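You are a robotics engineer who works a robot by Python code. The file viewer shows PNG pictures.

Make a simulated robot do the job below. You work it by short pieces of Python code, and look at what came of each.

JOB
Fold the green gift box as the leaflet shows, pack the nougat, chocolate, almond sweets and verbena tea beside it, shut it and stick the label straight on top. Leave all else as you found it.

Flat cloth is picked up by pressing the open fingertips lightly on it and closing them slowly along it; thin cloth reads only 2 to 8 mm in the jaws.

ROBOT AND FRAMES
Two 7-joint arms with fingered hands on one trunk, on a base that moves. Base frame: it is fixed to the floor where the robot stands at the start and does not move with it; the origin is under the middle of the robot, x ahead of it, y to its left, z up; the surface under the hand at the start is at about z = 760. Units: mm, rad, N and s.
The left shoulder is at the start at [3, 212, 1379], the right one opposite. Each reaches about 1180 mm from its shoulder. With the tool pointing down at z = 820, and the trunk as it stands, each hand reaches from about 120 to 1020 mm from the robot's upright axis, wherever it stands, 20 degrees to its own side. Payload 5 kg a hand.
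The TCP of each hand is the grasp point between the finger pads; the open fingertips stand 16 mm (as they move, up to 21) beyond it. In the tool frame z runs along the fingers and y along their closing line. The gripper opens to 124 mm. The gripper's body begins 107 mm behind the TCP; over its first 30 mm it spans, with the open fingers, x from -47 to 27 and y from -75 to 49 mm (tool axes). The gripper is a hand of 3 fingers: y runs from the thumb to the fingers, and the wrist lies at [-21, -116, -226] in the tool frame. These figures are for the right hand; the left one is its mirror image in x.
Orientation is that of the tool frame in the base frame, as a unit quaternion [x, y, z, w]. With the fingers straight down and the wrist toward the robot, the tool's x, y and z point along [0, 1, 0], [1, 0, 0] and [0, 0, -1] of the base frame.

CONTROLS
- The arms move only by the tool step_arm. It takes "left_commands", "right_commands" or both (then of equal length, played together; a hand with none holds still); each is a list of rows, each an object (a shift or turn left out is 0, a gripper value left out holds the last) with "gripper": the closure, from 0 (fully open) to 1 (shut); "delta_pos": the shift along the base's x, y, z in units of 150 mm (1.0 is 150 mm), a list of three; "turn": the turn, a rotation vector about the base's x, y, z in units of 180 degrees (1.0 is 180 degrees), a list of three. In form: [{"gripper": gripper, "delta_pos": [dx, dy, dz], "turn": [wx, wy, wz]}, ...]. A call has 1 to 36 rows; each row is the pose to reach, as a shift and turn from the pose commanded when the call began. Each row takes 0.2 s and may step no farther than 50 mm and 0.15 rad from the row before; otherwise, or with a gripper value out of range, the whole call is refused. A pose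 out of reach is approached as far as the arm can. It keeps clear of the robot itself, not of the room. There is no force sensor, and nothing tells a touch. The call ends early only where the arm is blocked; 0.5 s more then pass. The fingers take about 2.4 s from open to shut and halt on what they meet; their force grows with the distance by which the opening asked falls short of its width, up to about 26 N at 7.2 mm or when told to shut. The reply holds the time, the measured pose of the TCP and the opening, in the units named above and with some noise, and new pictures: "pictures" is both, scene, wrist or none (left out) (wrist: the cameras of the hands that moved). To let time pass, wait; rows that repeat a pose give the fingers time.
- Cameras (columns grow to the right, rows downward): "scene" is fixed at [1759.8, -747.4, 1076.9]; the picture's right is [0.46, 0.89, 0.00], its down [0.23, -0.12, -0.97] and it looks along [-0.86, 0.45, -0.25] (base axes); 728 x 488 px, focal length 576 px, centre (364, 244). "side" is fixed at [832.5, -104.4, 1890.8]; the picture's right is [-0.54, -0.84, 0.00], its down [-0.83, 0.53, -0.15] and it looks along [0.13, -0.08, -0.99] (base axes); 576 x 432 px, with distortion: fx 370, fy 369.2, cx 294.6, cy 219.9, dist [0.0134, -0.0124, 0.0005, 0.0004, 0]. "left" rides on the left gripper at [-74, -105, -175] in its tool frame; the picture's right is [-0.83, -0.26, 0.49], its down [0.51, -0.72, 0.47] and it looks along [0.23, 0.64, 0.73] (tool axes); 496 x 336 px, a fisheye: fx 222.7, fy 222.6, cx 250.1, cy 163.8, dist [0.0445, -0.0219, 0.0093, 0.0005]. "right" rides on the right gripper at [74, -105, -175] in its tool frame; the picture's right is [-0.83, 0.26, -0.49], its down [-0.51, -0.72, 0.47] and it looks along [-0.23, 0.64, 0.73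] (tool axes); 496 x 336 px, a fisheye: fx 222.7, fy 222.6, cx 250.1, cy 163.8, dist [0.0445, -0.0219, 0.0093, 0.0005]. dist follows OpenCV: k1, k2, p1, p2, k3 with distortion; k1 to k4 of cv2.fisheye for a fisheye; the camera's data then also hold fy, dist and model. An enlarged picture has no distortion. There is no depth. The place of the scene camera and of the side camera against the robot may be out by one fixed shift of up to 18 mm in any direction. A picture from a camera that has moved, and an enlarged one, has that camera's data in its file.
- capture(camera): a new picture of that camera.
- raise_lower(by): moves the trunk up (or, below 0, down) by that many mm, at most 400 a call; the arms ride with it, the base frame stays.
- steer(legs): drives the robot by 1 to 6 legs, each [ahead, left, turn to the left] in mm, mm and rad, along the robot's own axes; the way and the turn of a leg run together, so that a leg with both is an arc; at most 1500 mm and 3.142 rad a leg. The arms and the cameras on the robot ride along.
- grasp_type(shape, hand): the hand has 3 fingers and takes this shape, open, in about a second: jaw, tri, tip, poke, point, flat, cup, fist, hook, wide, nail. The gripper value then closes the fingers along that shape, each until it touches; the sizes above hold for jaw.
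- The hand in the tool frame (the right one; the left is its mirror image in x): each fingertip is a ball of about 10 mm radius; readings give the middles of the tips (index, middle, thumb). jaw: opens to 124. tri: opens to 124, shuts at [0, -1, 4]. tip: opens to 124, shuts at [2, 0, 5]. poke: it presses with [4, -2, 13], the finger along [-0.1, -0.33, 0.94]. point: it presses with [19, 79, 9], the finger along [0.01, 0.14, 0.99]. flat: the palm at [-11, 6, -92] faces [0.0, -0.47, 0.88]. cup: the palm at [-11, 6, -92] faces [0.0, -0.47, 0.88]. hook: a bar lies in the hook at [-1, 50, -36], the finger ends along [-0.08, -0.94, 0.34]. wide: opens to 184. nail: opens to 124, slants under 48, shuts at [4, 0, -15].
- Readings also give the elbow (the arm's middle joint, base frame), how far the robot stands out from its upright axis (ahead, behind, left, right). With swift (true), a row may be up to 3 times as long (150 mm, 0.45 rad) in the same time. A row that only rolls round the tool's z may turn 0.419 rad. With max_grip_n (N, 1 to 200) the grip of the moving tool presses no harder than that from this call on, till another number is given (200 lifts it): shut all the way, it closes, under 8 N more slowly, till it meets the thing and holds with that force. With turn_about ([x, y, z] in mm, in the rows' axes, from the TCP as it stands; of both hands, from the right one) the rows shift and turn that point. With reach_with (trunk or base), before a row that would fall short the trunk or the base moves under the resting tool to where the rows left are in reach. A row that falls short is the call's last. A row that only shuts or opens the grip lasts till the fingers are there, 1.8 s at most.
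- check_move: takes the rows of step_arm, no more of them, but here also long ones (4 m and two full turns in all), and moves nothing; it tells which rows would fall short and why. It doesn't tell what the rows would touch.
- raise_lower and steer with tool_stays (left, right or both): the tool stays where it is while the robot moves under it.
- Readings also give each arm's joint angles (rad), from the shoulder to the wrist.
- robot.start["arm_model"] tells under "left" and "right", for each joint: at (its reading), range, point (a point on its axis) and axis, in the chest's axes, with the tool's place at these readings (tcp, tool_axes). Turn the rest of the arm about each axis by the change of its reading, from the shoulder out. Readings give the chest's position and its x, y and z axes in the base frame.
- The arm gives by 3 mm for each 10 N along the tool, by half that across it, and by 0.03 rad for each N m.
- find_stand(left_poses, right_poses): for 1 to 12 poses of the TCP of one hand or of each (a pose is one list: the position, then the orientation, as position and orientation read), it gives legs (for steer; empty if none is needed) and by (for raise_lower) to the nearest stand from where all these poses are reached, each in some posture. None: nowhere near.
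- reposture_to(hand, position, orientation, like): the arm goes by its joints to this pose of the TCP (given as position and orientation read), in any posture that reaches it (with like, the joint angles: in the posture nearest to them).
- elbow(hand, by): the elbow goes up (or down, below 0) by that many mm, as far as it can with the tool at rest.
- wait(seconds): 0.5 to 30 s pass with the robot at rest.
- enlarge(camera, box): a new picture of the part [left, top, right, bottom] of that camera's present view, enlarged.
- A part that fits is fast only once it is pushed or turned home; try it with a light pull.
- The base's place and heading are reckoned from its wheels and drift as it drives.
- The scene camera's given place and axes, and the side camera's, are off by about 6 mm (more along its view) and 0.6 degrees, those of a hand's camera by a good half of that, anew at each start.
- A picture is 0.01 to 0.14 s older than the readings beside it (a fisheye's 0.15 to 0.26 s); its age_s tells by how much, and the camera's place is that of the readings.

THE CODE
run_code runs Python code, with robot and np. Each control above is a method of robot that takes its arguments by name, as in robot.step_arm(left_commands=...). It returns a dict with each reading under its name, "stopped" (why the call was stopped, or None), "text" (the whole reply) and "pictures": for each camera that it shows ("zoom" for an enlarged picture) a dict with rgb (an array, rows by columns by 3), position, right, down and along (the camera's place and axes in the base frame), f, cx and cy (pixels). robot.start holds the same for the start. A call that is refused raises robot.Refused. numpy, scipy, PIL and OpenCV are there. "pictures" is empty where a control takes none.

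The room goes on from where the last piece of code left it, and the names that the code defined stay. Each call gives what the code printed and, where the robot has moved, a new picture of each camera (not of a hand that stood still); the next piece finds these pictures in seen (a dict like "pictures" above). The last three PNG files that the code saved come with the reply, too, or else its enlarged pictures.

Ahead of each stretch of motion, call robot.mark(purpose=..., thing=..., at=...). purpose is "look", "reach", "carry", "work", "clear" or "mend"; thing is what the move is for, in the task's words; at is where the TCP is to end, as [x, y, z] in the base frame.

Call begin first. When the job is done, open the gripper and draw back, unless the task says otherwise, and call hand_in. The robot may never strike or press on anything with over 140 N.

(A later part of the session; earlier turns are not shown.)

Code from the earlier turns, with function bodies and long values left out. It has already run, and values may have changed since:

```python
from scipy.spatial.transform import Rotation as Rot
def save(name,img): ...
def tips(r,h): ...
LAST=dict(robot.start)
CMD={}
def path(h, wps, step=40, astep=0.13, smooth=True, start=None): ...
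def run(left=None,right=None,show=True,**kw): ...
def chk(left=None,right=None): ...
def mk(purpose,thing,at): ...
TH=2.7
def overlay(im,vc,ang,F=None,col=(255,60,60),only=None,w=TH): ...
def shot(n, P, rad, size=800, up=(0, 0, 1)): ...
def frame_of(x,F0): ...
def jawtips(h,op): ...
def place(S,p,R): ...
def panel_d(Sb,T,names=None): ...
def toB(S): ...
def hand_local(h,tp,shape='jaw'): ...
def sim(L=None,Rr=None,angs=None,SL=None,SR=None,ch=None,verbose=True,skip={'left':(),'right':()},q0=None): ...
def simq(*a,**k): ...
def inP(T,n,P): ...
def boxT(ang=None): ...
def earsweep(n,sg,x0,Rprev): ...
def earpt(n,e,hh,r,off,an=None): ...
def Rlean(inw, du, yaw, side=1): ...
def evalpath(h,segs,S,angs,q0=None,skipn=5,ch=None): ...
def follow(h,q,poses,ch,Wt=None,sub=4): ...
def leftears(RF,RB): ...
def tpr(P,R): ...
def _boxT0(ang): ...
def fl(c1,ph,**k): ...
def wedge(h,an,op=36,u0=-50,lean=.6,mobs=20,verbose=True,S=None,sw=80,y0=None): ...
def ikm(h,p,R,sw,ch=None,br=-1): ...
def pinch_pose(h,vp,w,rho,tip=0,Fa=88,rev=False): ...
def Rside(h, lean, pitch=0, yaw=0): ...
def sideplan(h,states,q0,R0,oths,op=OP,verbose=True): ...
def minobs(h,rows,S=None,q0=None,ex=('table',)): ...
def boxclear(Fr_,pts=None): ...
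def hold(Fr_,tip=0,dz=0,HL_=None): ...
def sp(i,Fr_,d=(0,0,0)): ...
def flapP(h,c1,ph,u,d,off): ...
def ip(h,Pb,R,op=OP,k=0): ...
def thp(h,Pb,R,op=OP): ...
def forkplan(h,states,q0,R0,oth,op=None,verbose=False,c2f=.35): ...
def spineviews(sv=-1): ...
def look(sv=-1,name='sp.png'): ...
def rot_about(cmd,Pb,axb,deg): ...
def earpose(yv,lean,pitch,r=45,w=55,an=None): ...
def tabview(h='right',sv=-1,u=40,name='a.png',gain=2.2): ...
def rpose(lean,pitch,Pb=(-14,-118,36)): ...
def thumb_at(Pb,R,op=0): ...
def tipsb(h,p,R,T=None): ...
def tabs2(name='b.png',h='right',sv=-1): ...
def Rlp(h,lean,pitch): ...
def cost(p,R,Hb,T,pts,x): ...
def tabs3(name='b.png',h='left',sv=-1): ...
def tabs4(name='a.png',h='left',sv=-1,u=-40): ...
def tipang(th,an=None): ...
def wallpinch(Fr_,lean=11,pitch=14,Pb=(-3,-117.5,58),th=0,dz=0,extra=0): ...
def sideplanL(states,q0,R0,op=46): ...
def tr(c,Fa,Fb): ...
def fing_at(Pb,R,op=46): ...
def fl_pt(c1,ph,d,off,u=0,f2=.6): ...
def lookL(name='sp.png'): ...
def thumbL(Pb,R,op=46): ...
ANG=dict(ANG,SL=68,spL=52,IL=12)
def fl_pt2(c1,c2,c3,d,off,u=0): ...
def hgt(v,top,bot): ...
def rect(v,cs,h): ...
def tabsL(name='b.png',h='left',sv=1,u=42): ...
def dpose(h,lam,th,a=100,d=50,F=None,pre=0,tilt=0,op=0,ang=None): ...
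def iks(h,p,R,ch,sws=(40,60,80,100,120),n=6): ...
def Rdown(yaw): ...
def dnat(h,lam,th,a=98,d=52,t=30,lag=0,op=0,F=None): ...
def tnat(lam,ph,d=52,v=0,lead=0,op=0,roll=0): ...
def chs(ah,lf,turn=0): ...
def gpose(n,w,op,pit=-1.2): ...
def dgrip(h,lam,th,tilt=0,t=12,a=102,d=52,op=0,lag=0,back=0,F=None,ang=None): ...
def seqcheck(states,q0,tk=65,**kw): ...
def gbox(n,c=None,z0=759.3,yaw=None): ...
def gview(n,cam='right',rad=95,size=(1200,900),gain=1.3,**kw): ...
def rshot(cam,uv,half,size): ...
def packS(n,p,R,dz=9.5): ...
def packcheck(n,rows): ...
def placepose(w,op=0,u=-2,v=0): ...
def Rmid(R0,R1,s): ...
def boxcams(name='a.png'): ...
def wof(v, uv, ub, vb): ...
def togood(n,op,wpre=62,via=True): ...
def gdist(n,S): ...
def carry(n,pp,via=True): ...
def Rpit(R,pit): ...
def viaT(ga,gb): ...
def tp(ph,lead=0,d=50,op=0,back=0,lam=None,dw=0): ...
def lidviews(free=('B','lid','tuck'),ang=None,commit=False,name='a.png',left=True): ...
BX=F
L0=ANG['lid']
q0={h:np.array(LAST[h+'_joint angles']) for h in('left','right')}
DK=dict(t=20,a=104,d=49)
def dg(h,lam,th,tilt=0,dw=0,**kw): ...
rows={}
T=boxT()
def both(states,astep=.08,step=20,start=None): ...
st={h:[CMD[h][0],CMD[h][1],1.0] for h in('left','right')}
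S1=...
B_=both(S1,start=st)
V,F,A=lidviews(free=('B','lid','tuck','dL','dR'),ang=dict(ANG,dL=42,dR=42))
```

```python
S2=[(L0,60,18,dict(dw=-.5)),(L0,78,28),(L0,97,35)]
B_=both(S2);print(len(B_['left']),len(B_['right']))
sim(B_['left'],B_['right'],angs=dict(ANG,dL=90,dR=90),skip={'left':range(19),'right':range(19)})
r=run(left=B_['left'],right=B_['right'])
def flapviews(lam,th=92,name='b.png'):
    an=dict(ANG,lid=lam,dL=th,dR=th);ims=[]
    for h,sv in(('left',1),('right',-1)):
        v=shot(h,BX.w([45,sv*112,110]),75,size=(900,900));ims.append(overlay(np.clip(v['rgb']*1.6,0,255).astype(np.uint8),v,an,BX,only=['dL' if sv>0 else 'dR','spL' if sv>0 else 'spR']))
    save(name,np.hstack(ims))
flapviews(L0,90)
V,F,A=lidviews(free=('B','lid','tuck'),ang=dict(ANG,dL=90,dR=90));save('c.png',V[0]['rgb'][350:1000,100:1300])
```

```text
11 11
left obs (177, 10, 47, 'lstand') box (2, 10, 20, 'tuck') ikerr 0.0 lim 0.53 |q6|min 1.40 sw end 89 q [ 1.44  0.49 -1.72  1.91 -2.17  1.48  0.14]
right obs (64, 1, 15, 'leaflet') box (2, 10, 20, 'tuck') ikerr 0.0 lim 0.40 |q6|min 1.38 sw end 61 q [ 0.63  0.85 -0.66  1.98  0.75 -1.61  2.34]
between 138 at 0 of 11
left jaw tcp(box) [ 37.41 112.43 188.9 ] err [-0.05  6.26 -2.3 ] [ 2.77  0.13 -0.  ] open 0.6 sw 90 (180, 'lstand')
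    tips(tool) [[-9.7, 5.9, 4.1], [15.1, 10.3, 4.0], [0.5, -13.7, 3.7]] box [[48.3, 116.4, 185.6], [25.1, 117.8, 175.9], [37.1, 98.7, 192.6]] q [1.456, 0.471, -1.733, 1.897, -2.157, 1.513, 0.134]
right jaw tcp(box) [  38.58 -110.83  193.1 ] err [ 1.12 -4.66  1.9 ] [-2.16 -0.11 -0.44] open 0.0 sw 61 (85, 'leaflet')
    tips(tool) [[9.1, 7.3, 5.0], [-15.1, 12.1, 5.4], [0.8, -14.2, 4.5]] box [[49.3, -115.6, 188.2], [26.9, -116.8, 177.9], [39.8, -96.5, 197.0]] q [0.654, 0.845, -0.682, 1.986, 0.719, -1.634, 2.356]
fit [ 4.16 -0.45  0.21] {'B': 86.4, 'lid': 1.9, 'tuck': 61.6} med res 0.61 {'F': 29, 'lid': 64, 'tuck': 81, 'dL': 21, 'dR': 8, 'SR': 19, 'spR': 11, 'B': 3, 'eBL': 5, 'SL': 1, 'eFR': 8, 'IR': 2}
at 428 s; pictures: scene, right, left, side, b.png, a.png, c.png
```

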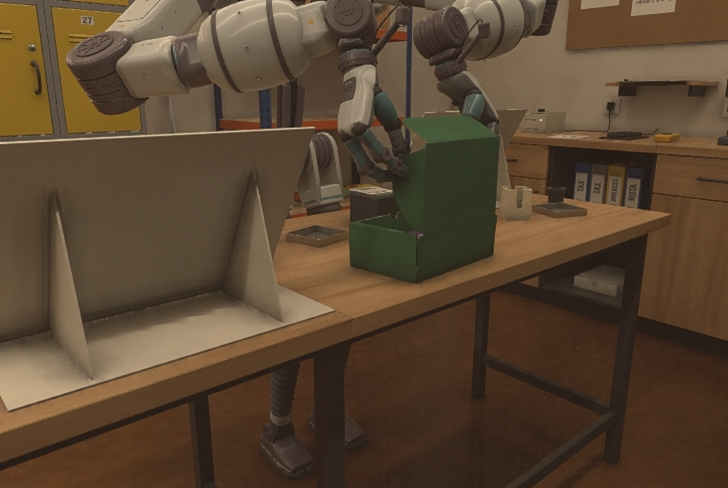

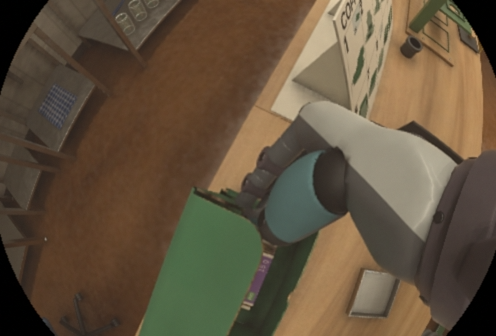

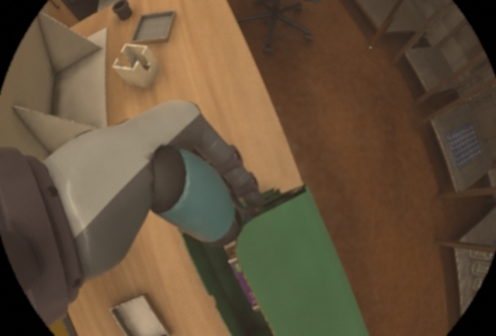

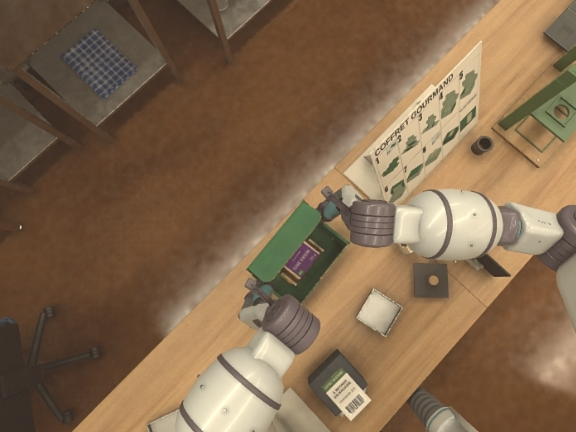

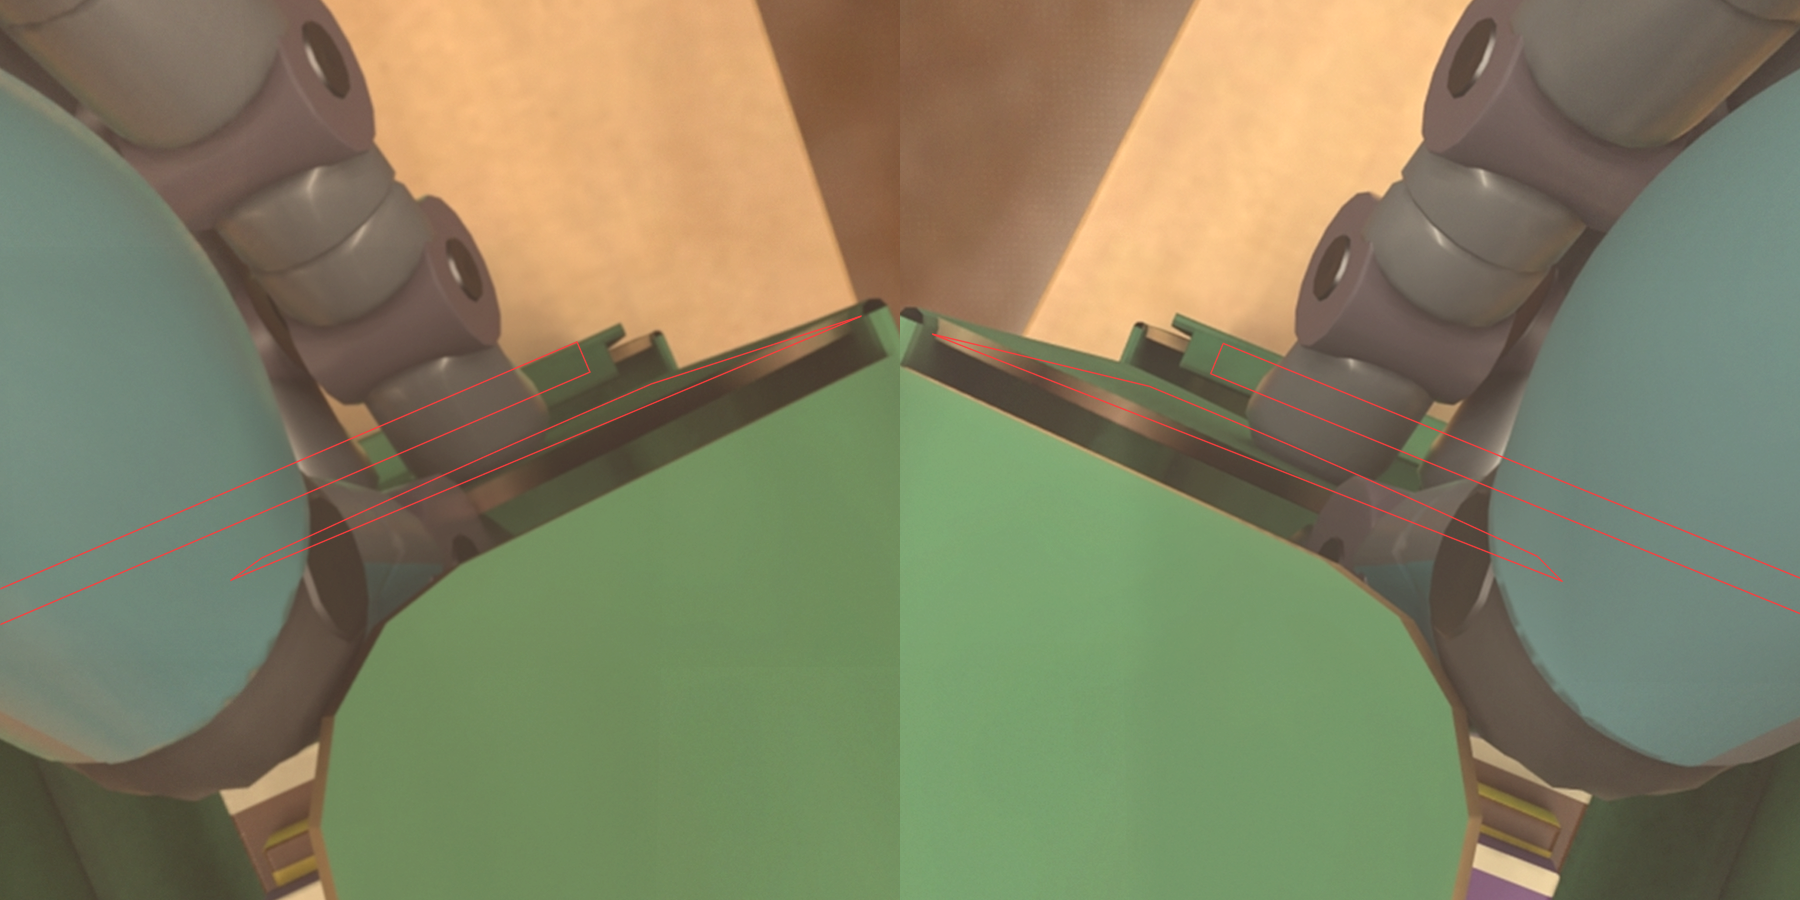

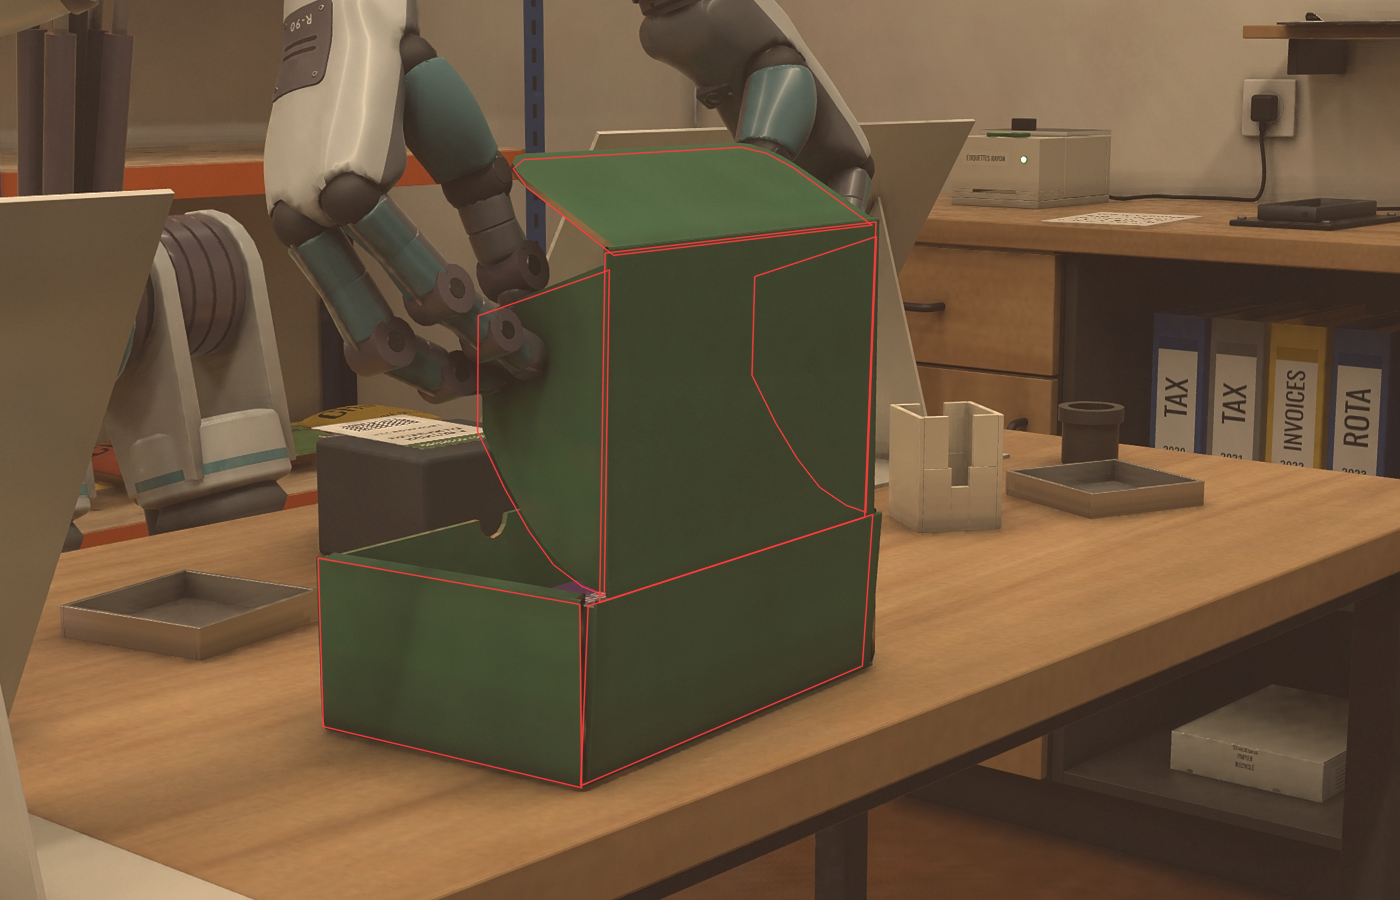

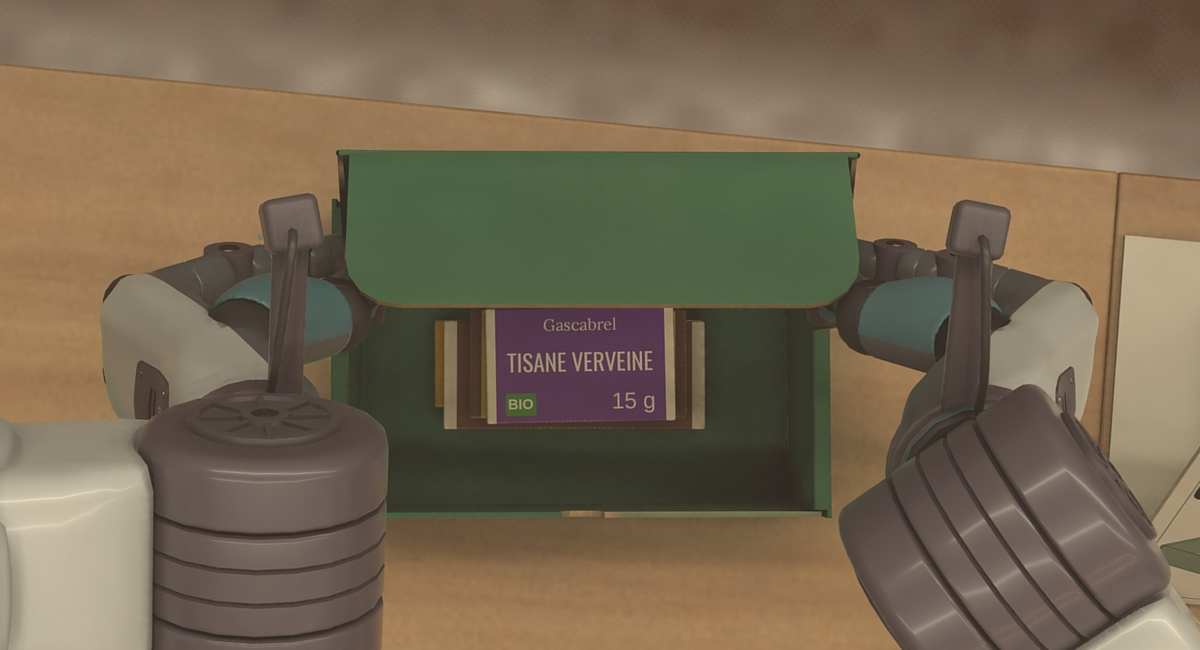

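```python
BX=frame_of([5.5,-0.2,0.1],BX);Y=np.degrees(BX.yaw);ANG.update(B=86.2,lid=2,tuck=62,dL=92.5,dR=92.5)
Hb=boxT()['lid'][0]@np.array([158,0,TH/2])+boxT()['lid'][1];print(Hb)
C0={h:list(CMD[h]) for h in('left','right')}
def lower(h,deg,du=0,dw=-1.5,lag=0):
    p,R,g=C0[h];Q=Rot.from_rotvec(BX.R@[0,-np.radians(deg),0]).as_matrix();H=BX.w(Hb);Q2=Rot.from_rotvec(BX.R@[0,-np.radians(deg-lag),0]).as_matrix()
    return [H+Q@(p-H)+BX.R@[du,0,dw],Q2@R,g]
LW=[(7,-1,-1.5),(14,-4,-2),(22,-8,-2),(30,-12,-2),(38,-16,-2),(46,-19,-2)]
rows={h:[lower(h,*s) for s in LW] for h in C0}
for h in rows: print(BX.b(rows[h][-1][0]+rows[h][-1][1]@np.array(LAST[h+'_fingertips']).T.T[0]),BX.b(rows[h][-1][0]+rows[h][-1][1]@np.array(LAST[h+'_fingertips'])[1]))
sim(rows['left'],rows['right'],skip={'left':range(60)[:23],'right':range(23)});chk(rows['left'],rows['right'])
```

```text
[82.37  0.   82.17]
[-39.87 110.15 125.21] [-48.91 111.09 101.71]
[ -39.08 -110.52  123.66] [ -47.29 -111.51  100.41]
left obs (44, 4, 47, 'lstand') box (61, 0, 25, 'tuck') ikerr 0.0 lim 0.02 |q6|min 1.49 sw end 123 q [ 1.56  0.03 -2.53  1.99 -2.84  1.77  1.17]
right obs (66, 5, 15, 'rcup') box (61, 0, 25, 'tuck') ikerr 0.0 lim 0.09 |q6|min 0.76 sw end 68 q [-0.08  0.88 -0.5   2.1  -0.43 -0.76  2.92]
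between 135 at 5 of 6
check: every row is in reach
left fingertips at the last pose, as now bent (base frame): [[812.0, -49.0, 883.0], [803.0, -52.0, 860.0], [805.0, -70.0, 881.0]]
right fingertips at the last pose, as now bent (base frame): [[883.0, -259.0, 885.0], [876.0, -263.0, 862.0], [865.0, -246.0, 884.0]]
at 428 s; pictures: scene, side
```

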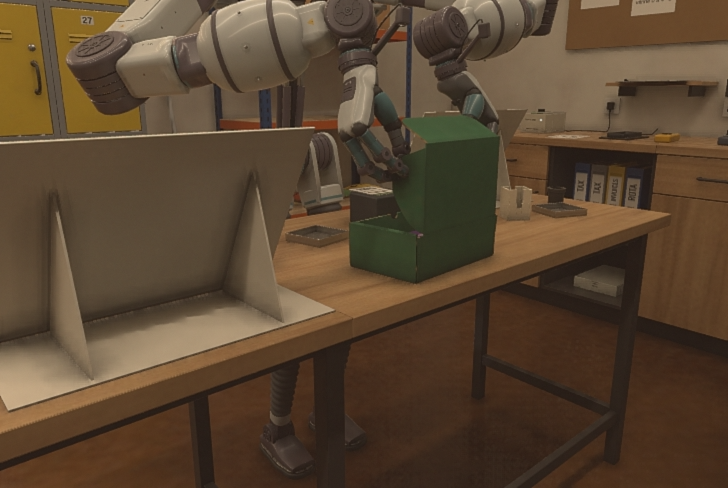

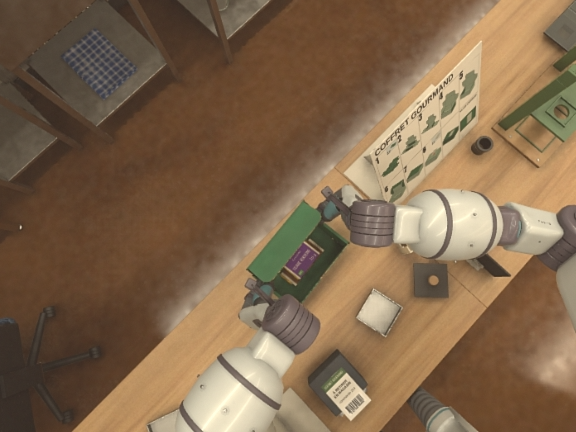

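```python
mk('work','lid of the gift box',rows['right'][-1][0])
r=run(left=path('left',rows['left'][:3],astep=.065),right=path('right',rows['right'][:3],astep=.065))
V,F,A=lidviews(free=('B','lid','tuck','pit'),ang=dict(ANG,lid=23));save('c.png',V[0]['rgb'][350:1000,100:1300])
def entry(name='b.png',F=None):
    F=F or BX;ims=[np.clip(shot(h,F.w([60,sv*114,88]),34,size=(900,800))['rgb']*1.7,0,255).astype(np.uint8) for h,sv in(('left',1),('right',-1))];save(name,np.hstack(ims))
entry(F=F)
```

```text
left jaw tcp(box) [-11.89 110.04 160.8 ] err [ 1.15  3.73 -1.64] [ 2.2  -0.61  1.12] open 1.0 sw 91 (70, 'lstand')
    tips(tool) [[-7.9, 6.8, 3.7], [15.8, 11.0, 4.0], [1.1, -14.7, 4.4]] box [[-1.9, 114.8, 160.6], [-18.6, 115.9, 143.2], [-13.9, 95.1, 163.8]] q [1.368, 0.435, -1.909, 2.063, -2.698, 1.644, 0.461]
right jaw tcp(box) [ -13.41 -110.65  163.7 ] err [-0.02 -4.63  1.4 ] [-1.91 -0.03 -1.03] open 0.0 sw 68 (89, 'leaflet')
    tips(tool) [[7.8, 6.8, 4.8], [-14.7, 12.0, 6.5], [0.1, -13.7, 5.5]] box [[-2.9, -114.9, 162.6], [-17.7, -116.1, 144.9], [-13.5, -96.2, 166.5]] q [0.318, 0.965, -0.63, 2.175, 0.298, -1.23, 2.562]
fit [2.85 1.66 1.02] {'B': 80.3, 'lid': 23.0, 'tuck': 68.0, 'pit': 12.0} med res 0.98 {'B': 51, 'lid': 65, 'tuck': 34, 'eBL': 13, 'SL': 12, 'spL': 5, 'eBR': 5, 'dR': 14, 'SR': 7, 'spR': 2, 'base': 20, 'F': 8, 'dL': 18, 'eFR': 4, 'IR': 2}
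at 430 s; pictures: scene, right, left, side, a.png, c.png, b.png
```

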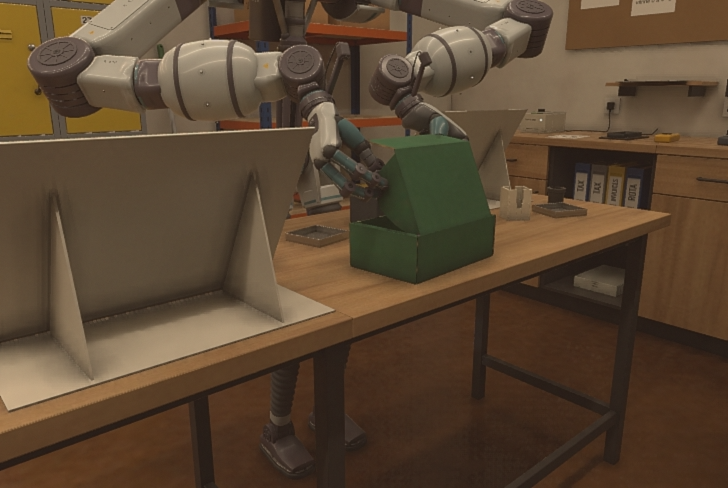

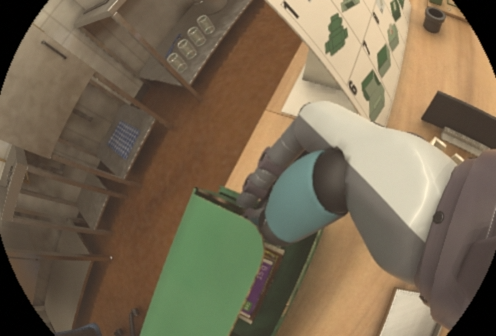

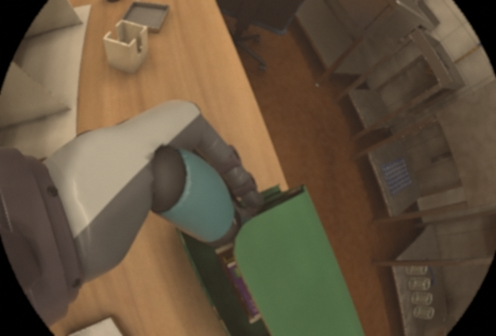

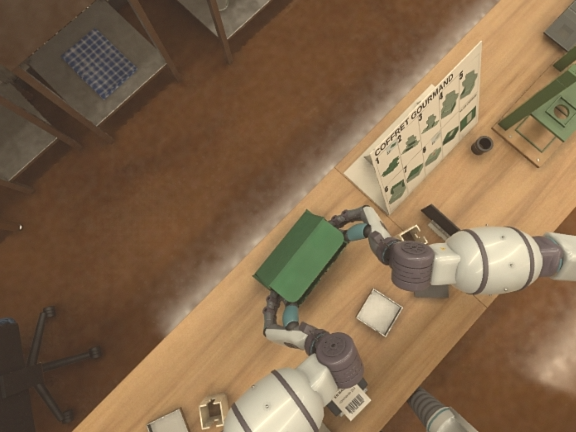

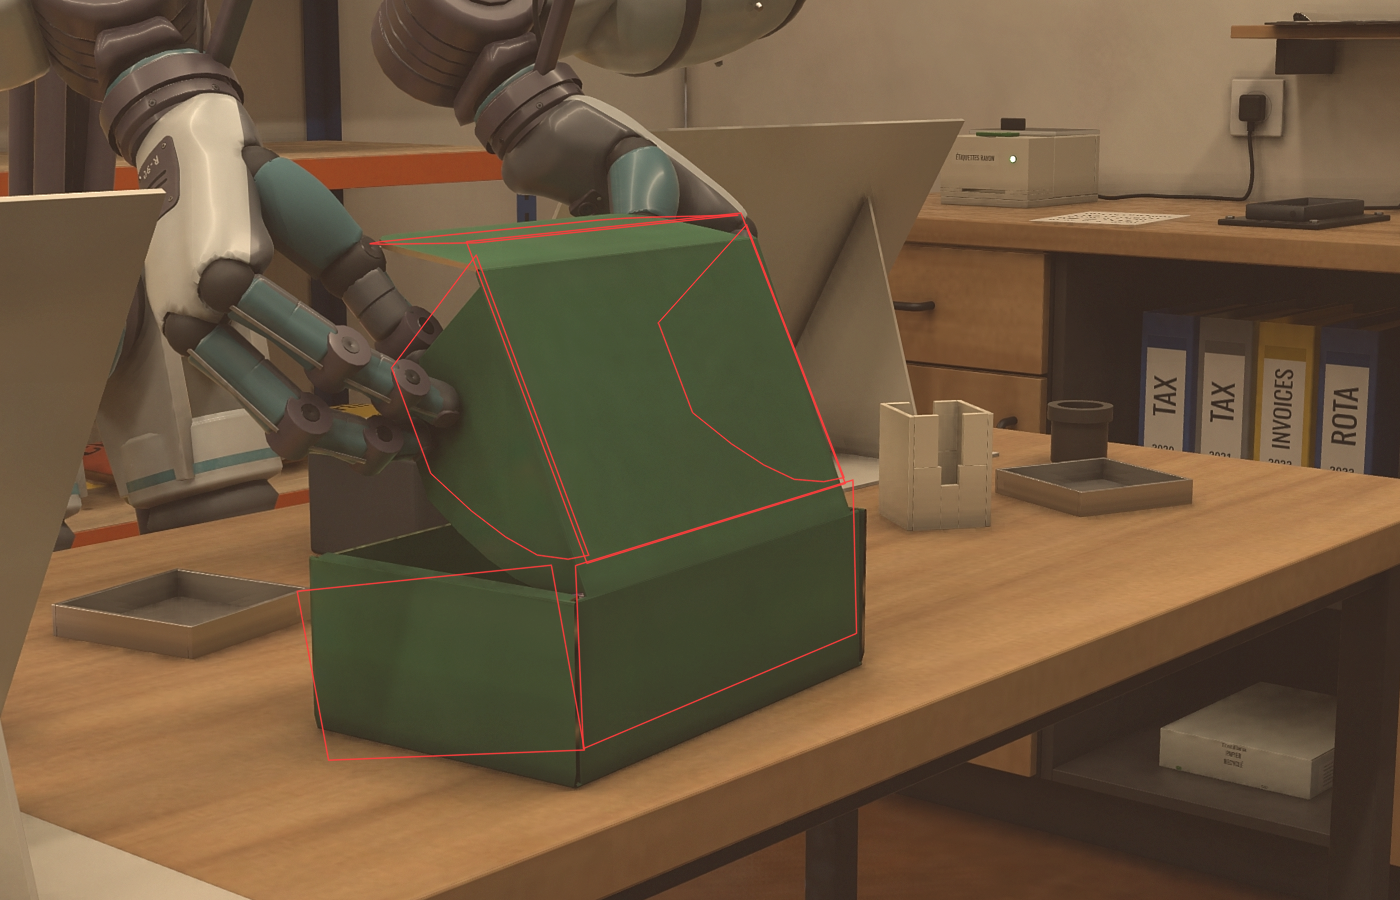

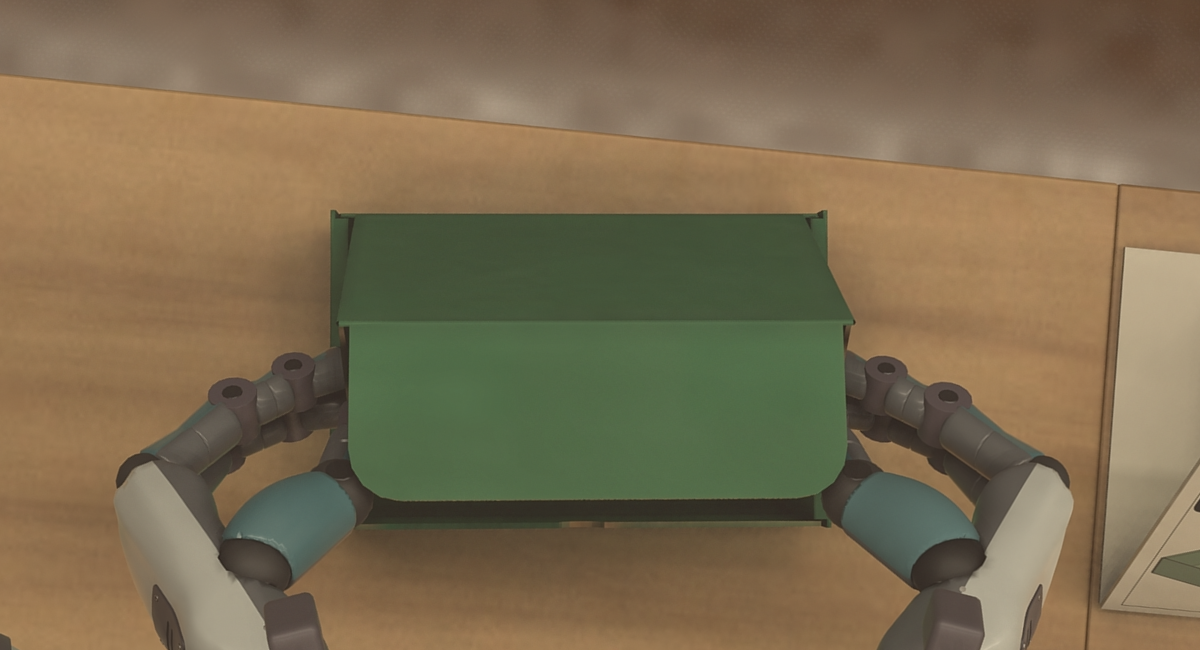

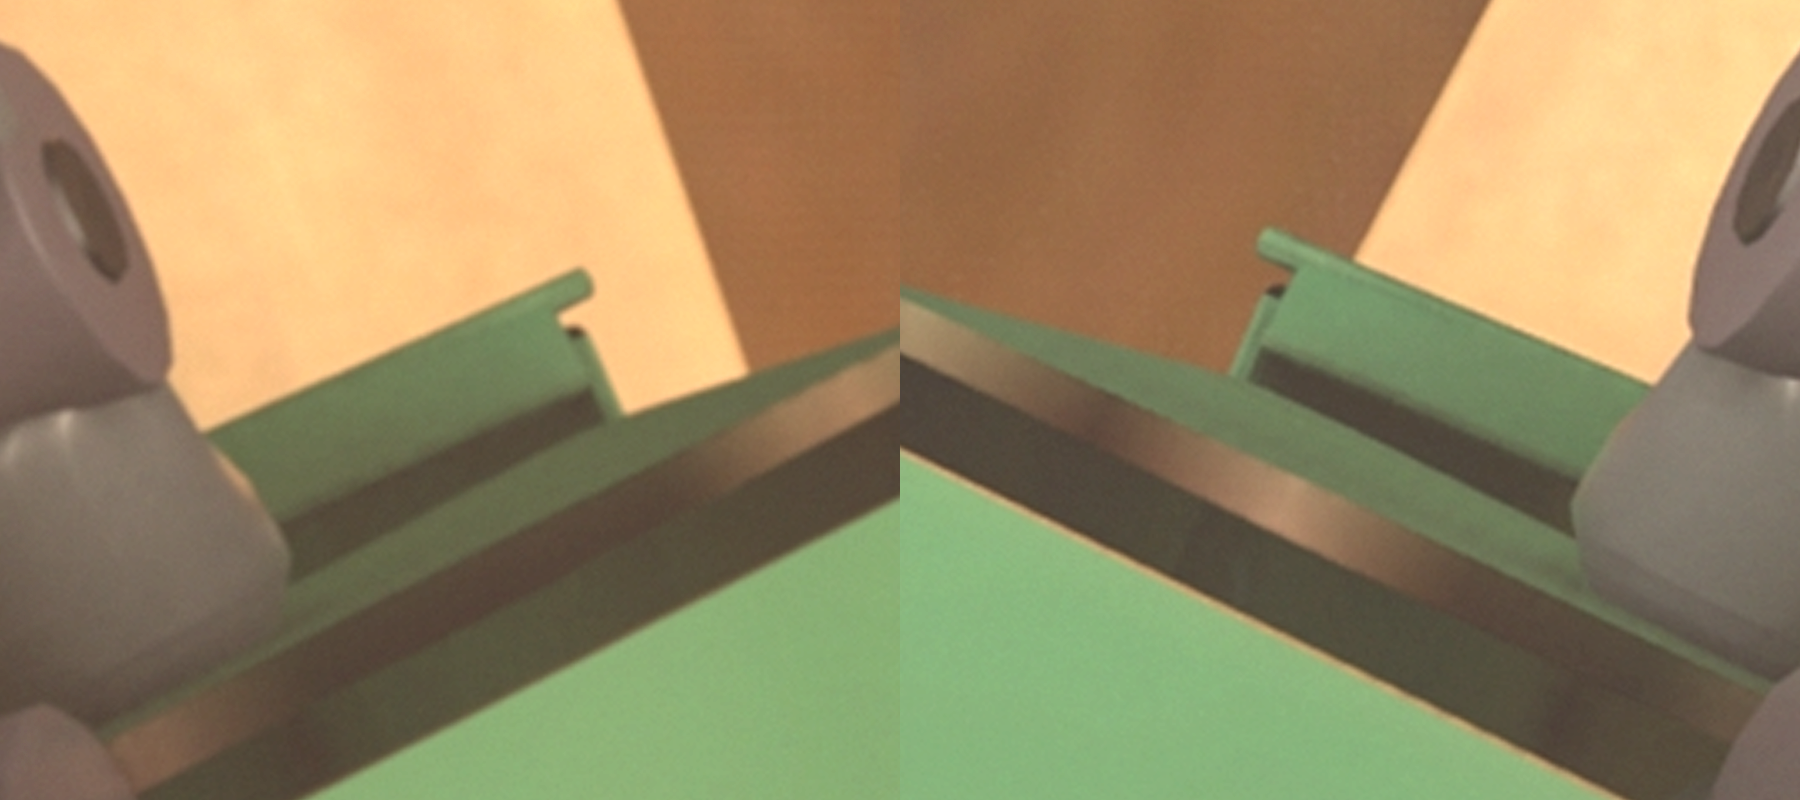

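```python
r=run(left=path('left',rows['left'][3:],astep=.06),right=path('right',rows['right'][3:],astep=.06))
sv_=BX;BX=frame_of([-9,0,0],BX)
V,F,A=lidviews(free=('lid','tuck'),ang=dict(ANG,B=91,lid=44));BX=sv_;save('c.png',V[0]['rgb'][350:1000,100:1300])
ims=[np.clip(shot(h,F.w([10,sv*105,95]),70,size=(900,800))['rgb']*1.7,0,255).astype(np.uint8) for h,sv in(('left',1),('right',-1))];save('b.png',np.hstack(ims))
```

```text
left jaw tcp(box) [-48.23 108.95 118.3 ] err [ 1.72  2.63 -1.48] [ 1.44 -0.39  1.83] open 1.7 sw 121 (42, 'lstand')
    tips(tool) [[-7.9, 6.8, 3.7], [14.7, 10.8, 4.9], [-1.3, -13.6, 3.6]] box [[-39.0, 113.7, 122.1], [-46.1, 114.2, 100.3], [-50.5, 95.6, 122.4]] q [1.536, 0.042, -2.499, 1.979, -2.826, 1.803, 1.134]
right jaw tcp(box) [ -48.41 -108.4   121.3 ] err [ 1.79 -2.37  1.79] [-1.47 -0.14 -1.51] open 0.0 sw 57 (68, 'rcup')
    tips(tool) [[8.1, 7.9, 5.7], [-14.6, 13.0, 5.7], [0.1, -13.7, 5.5]] box [[-37.0, -113.1, 124.3], [-44.8, -115.1, 102.4], [-49.7, -93.9, 123.7]] q [-0.15, 0.747, -0.367, 2.108, -0.379, -0.749, 2.721]
fit [-2.8   1.65  0.47] {'lid': 45.0, 'tuck': 55.8} med res 0.87 {'B': 41, 'lid': 85, 'tuck': 65, 'eBL': 8, 'SL': 24, 'spL': 12, 'eBR': 5, 'dR': 14, 'SR': 15, 'spR': 10, 'IR': 1, 'F': 3, 'dL': 20, 'eFR': 5}
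at 432 s; pictures: scene, right, left, side, a.png, c.png, b.png
```

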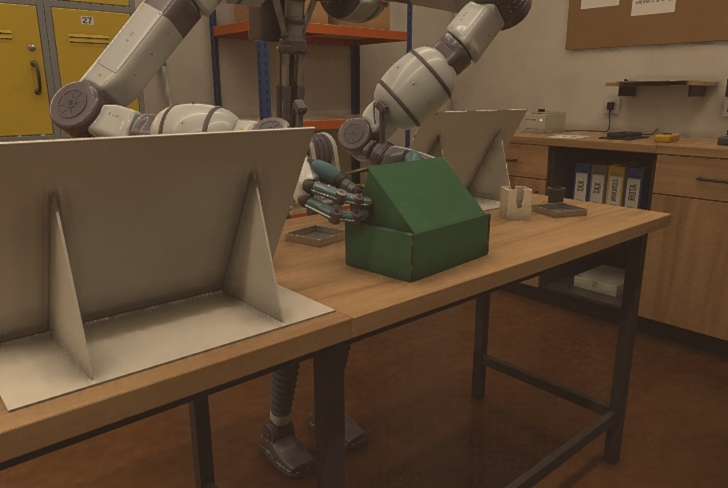

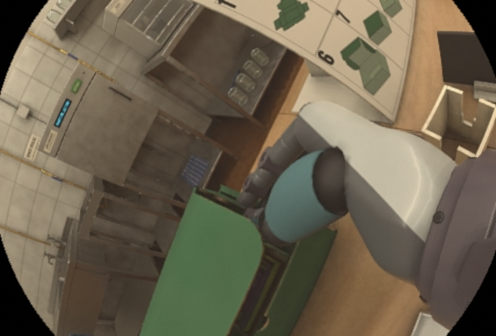

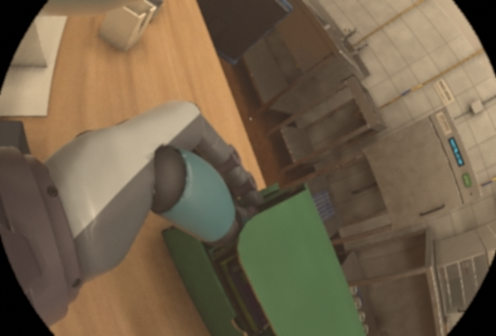

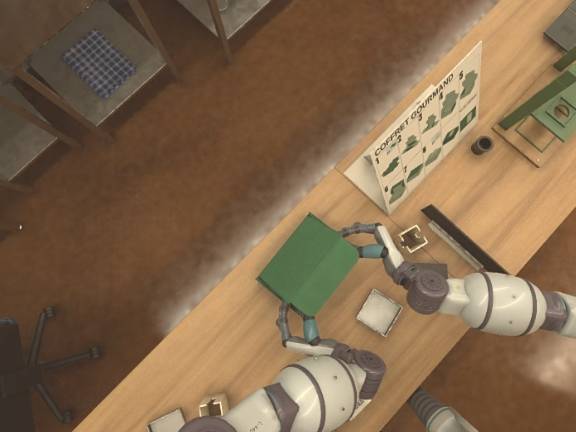

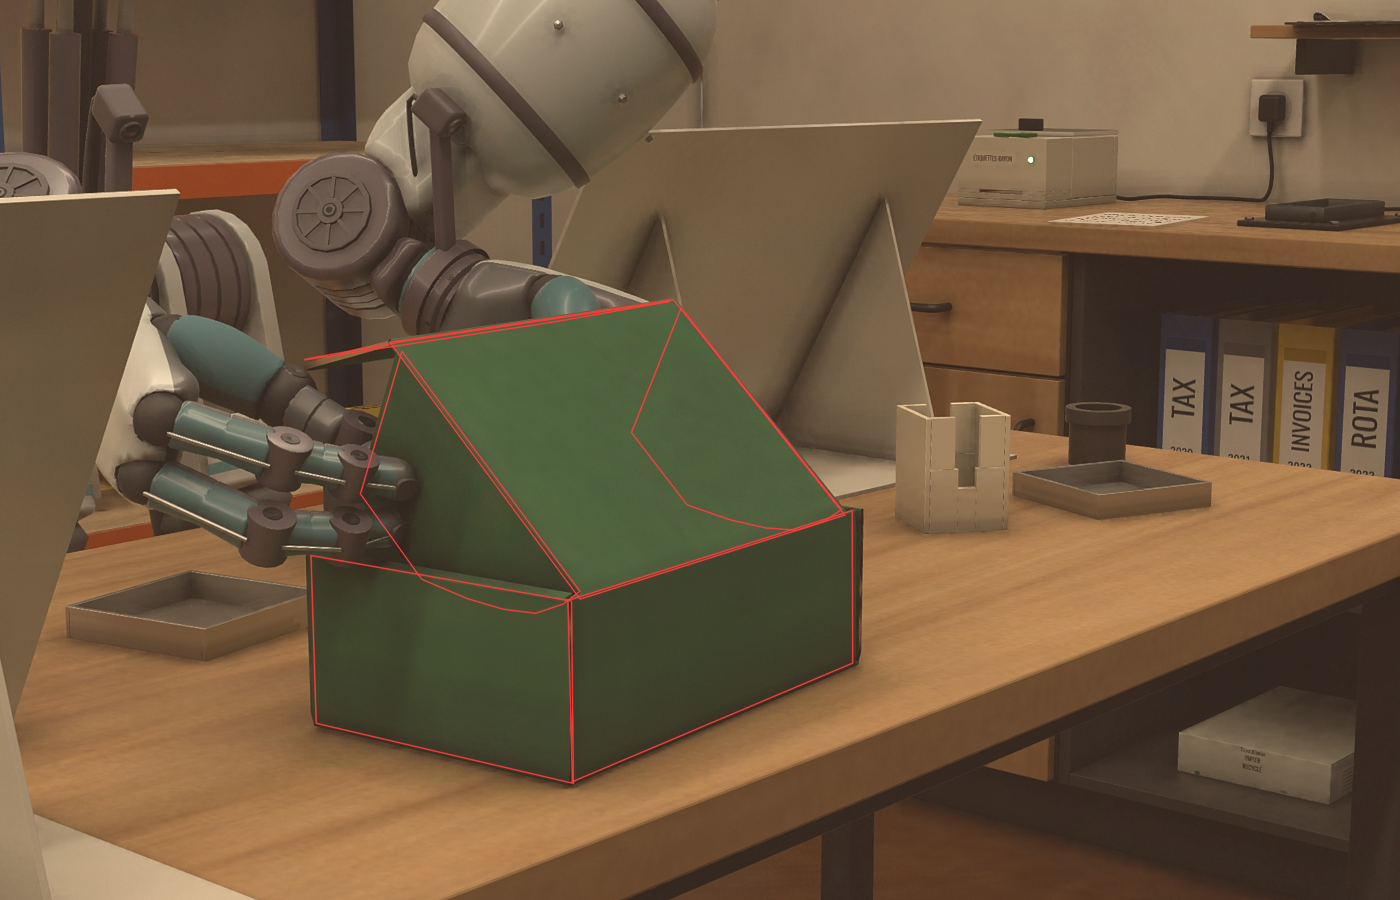

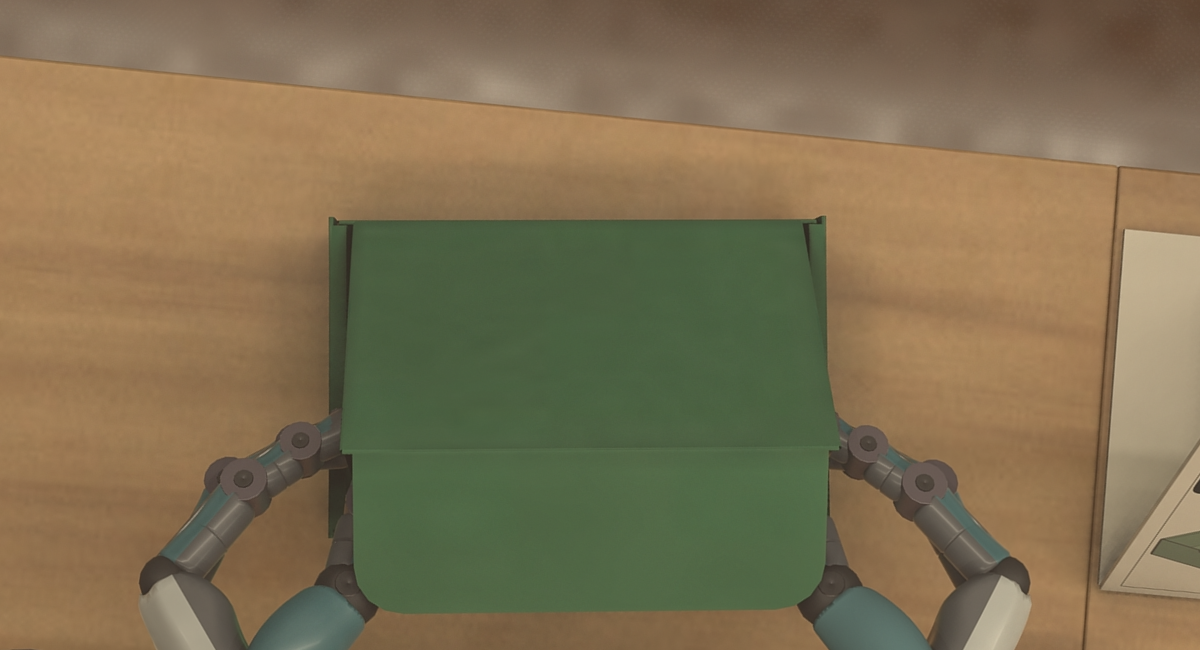

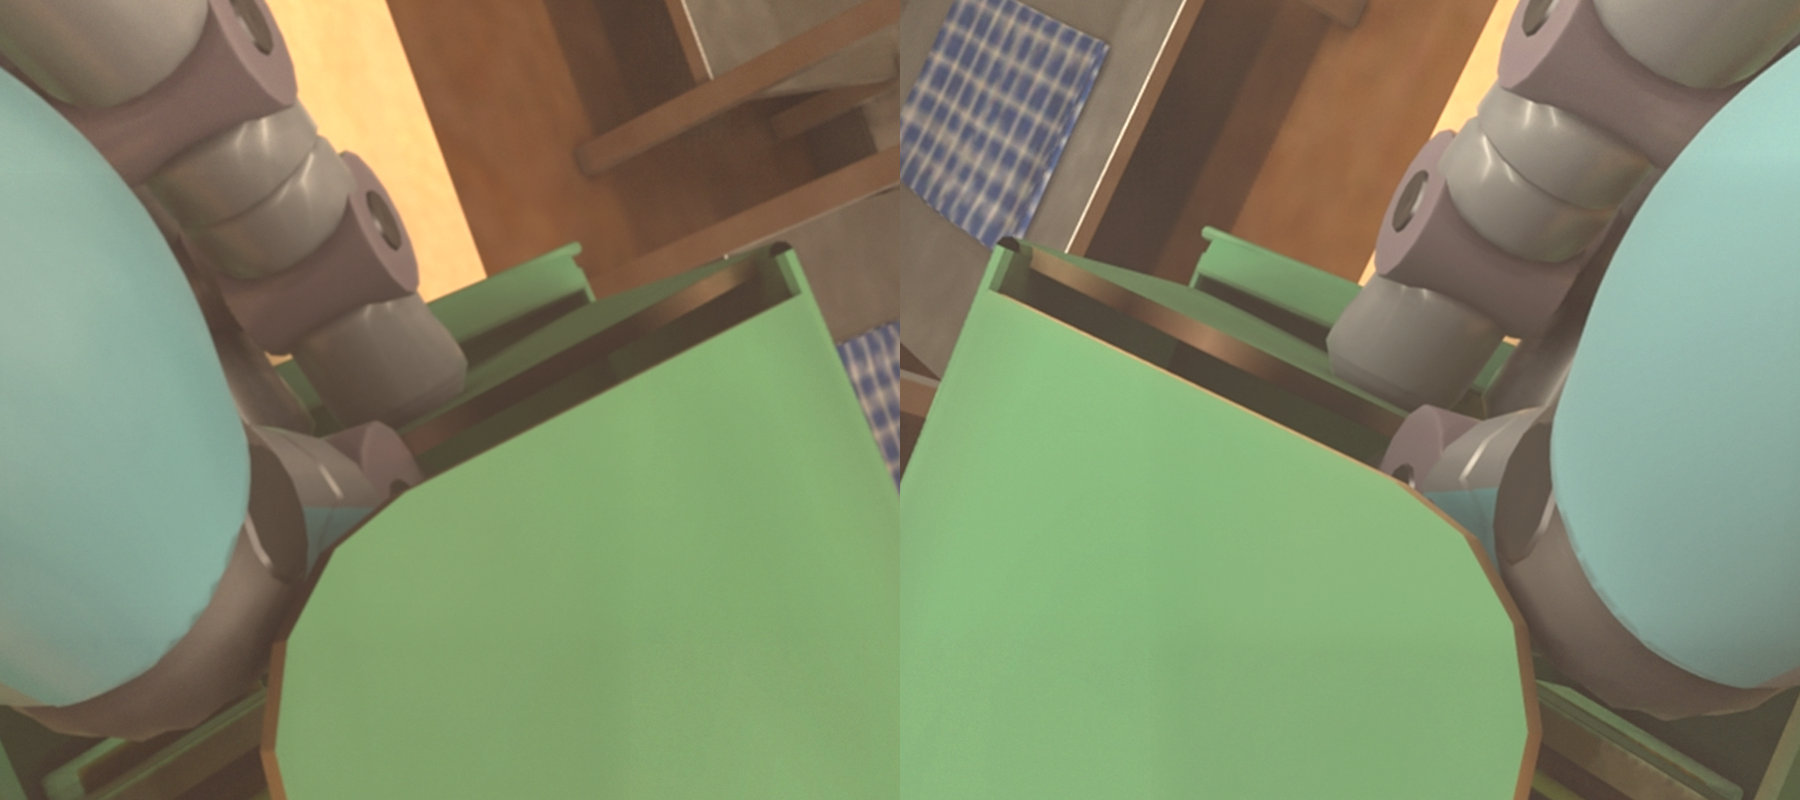

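```python
BX=F;Y=np.degrees(BX.yaw);ANG.update(B=91,lid=45,tuck=59,dL=89,dR=89,F=90)
def corner(lam,ph,a=95,d=52,v=-10,gap=0,sq=0,B=None):
    T=boxT(dict(ANG,lid=lam,tuck=ph,**({} if B is None else {'B':B})))
    Pf=T['lid'][0]@np.array([158+a,v,-10-gap])+T['lid'][1];Pt=T['tuck'][0]@np.array([308+d,v,-10-gap])+T['tuck'][1]
    e=Pf-Pt;W=np.linalg.norm(e);al=np.arctan2(e[2],e[0])+np.arctan2(1.7,W);R=Rpit(Rdown(Y),np.degrees(al));op=W-19.75
    return [BX.w(Pt)-R@jawtips('right',op)[2],R,1-(op-sq)/124]
c0=corner(45,59,gap=8);print(BX.b(c0[0]),124*(1-c0[2]),np.degrees(np.arcsin((c0[1][:,1]@BX.R)[2])))
pR,RR,_=CMD['right'];pL,RL,_=CMD['left']
def off(p,du,dv,dw): return p+BX.R@np.array([du,dv,dw],float)
a1=[off(pR,0,-8,1),RR,1.0];g26=1-24/124
a2=[a1[0]+RR[:,1]*10+[0,0,2],RR,g26]
a3=[off(a2[0],-30,-2,4),RR,g26];a4=[off(a2[0],-42,-45,22),Rmid(RR,c0[1],.12),1-34/124]
a5=[BX.w([-75,-185,215]),Rmid(RR,c0[1],.55),1-70/124];a6=[BX.w([-42,-110,240]),Rmid(RR,c0[1],.92),c0[2]];a7=[off(c0[0],2,-8,32),c0[1],c0[2]]
Rr=path('right',[a1],step=4.5);n1=len(Rr);Rr+=[[a1[0]+RR[:,1]*4,RR,1-12/124],a2,a2]+path('right',[a3,a4,a5,a6,a7,c0],start=a2,step=30)
L=path('left',[[off(pL,0,8,1),RL,1.0]],step=4.5)
print(len(Rr),n1);sim(L,Rr,skip={'left':range(23)})
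for i,a in enumerate(Rr):
    pd=panel_d(toB(place(hand_local('right',jawtips('right',124*(1-a[2]))),a[0],a[1])),boxT());k=min(pd,key=lambda k:pd[k].min());print(i,k,pd[k].min().round(),pd[k].argmin(),end=' | ')
chk(L,Rr)
```

```text
[-32.35 -10.   180.71] 92.44457730548694 -14.386344321179566
24 2
left obs (38, 1, 47, 'lstand') box (52, 0, 25, 'tuck') ikerr 0.0 lim 0.02 |q6|min 1.77 sw end 124 q [ 1.57  0.03 -2.54  2.   -2.84  1.77  1.18]
right obs (37, 9, 12, 'leaflet') box (-7, 0, 8, 'dR') ikerr 0.0 lim 0.24 |q6|min 0.58 sw end 65 q [ 0.8   0.83 -0.95  2.09  0.72 -1.52  0.92]
between 90 at 23 of 24
0 dR -7.0 8 | 1 dR -7.0 17 | 2 dR -5.0 17 | 3 dR -5.0 16 | 4 dR -5.0 16 | 5 dR 8.0 16 | 6 tuck 24.0 18 | 7 tuck 36.0 16 | 8 tuck 35.0 16 | 9 tuck 37.0 16 | 10 tuck 43.0 16 | 11 tuck 50.0 16 | 12 tuck 58.0 16 | 13 tuck 66.0 16 | 14 tuck 70.0 16 | 15 lid 67.0 0 | 16 lid 56.0 0 | 17 lid 48.0 0 | 18 lid 46.0 0 | 19 dR 46.0 8 | 20 lid 45.0 8 | 21 lid 40.0 8 | 22 lid 30.0 8 | 23 tuck 7.0 16 | check: every row is in reach
left fingertips at the last pose, as now bent (base frame): [[809.0, -41.0, 883.0], [802.0, -43.0, 861.0], [803.0, -61.0, 883.0]]
right fingertips at the last pose, as now bent (base frame): [[850.0, -155.0, 935.0], [861.0, -175.0, 933.0], [832.0, -170.0, 941.0]]
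at 432 s; pictures: scene, side
```

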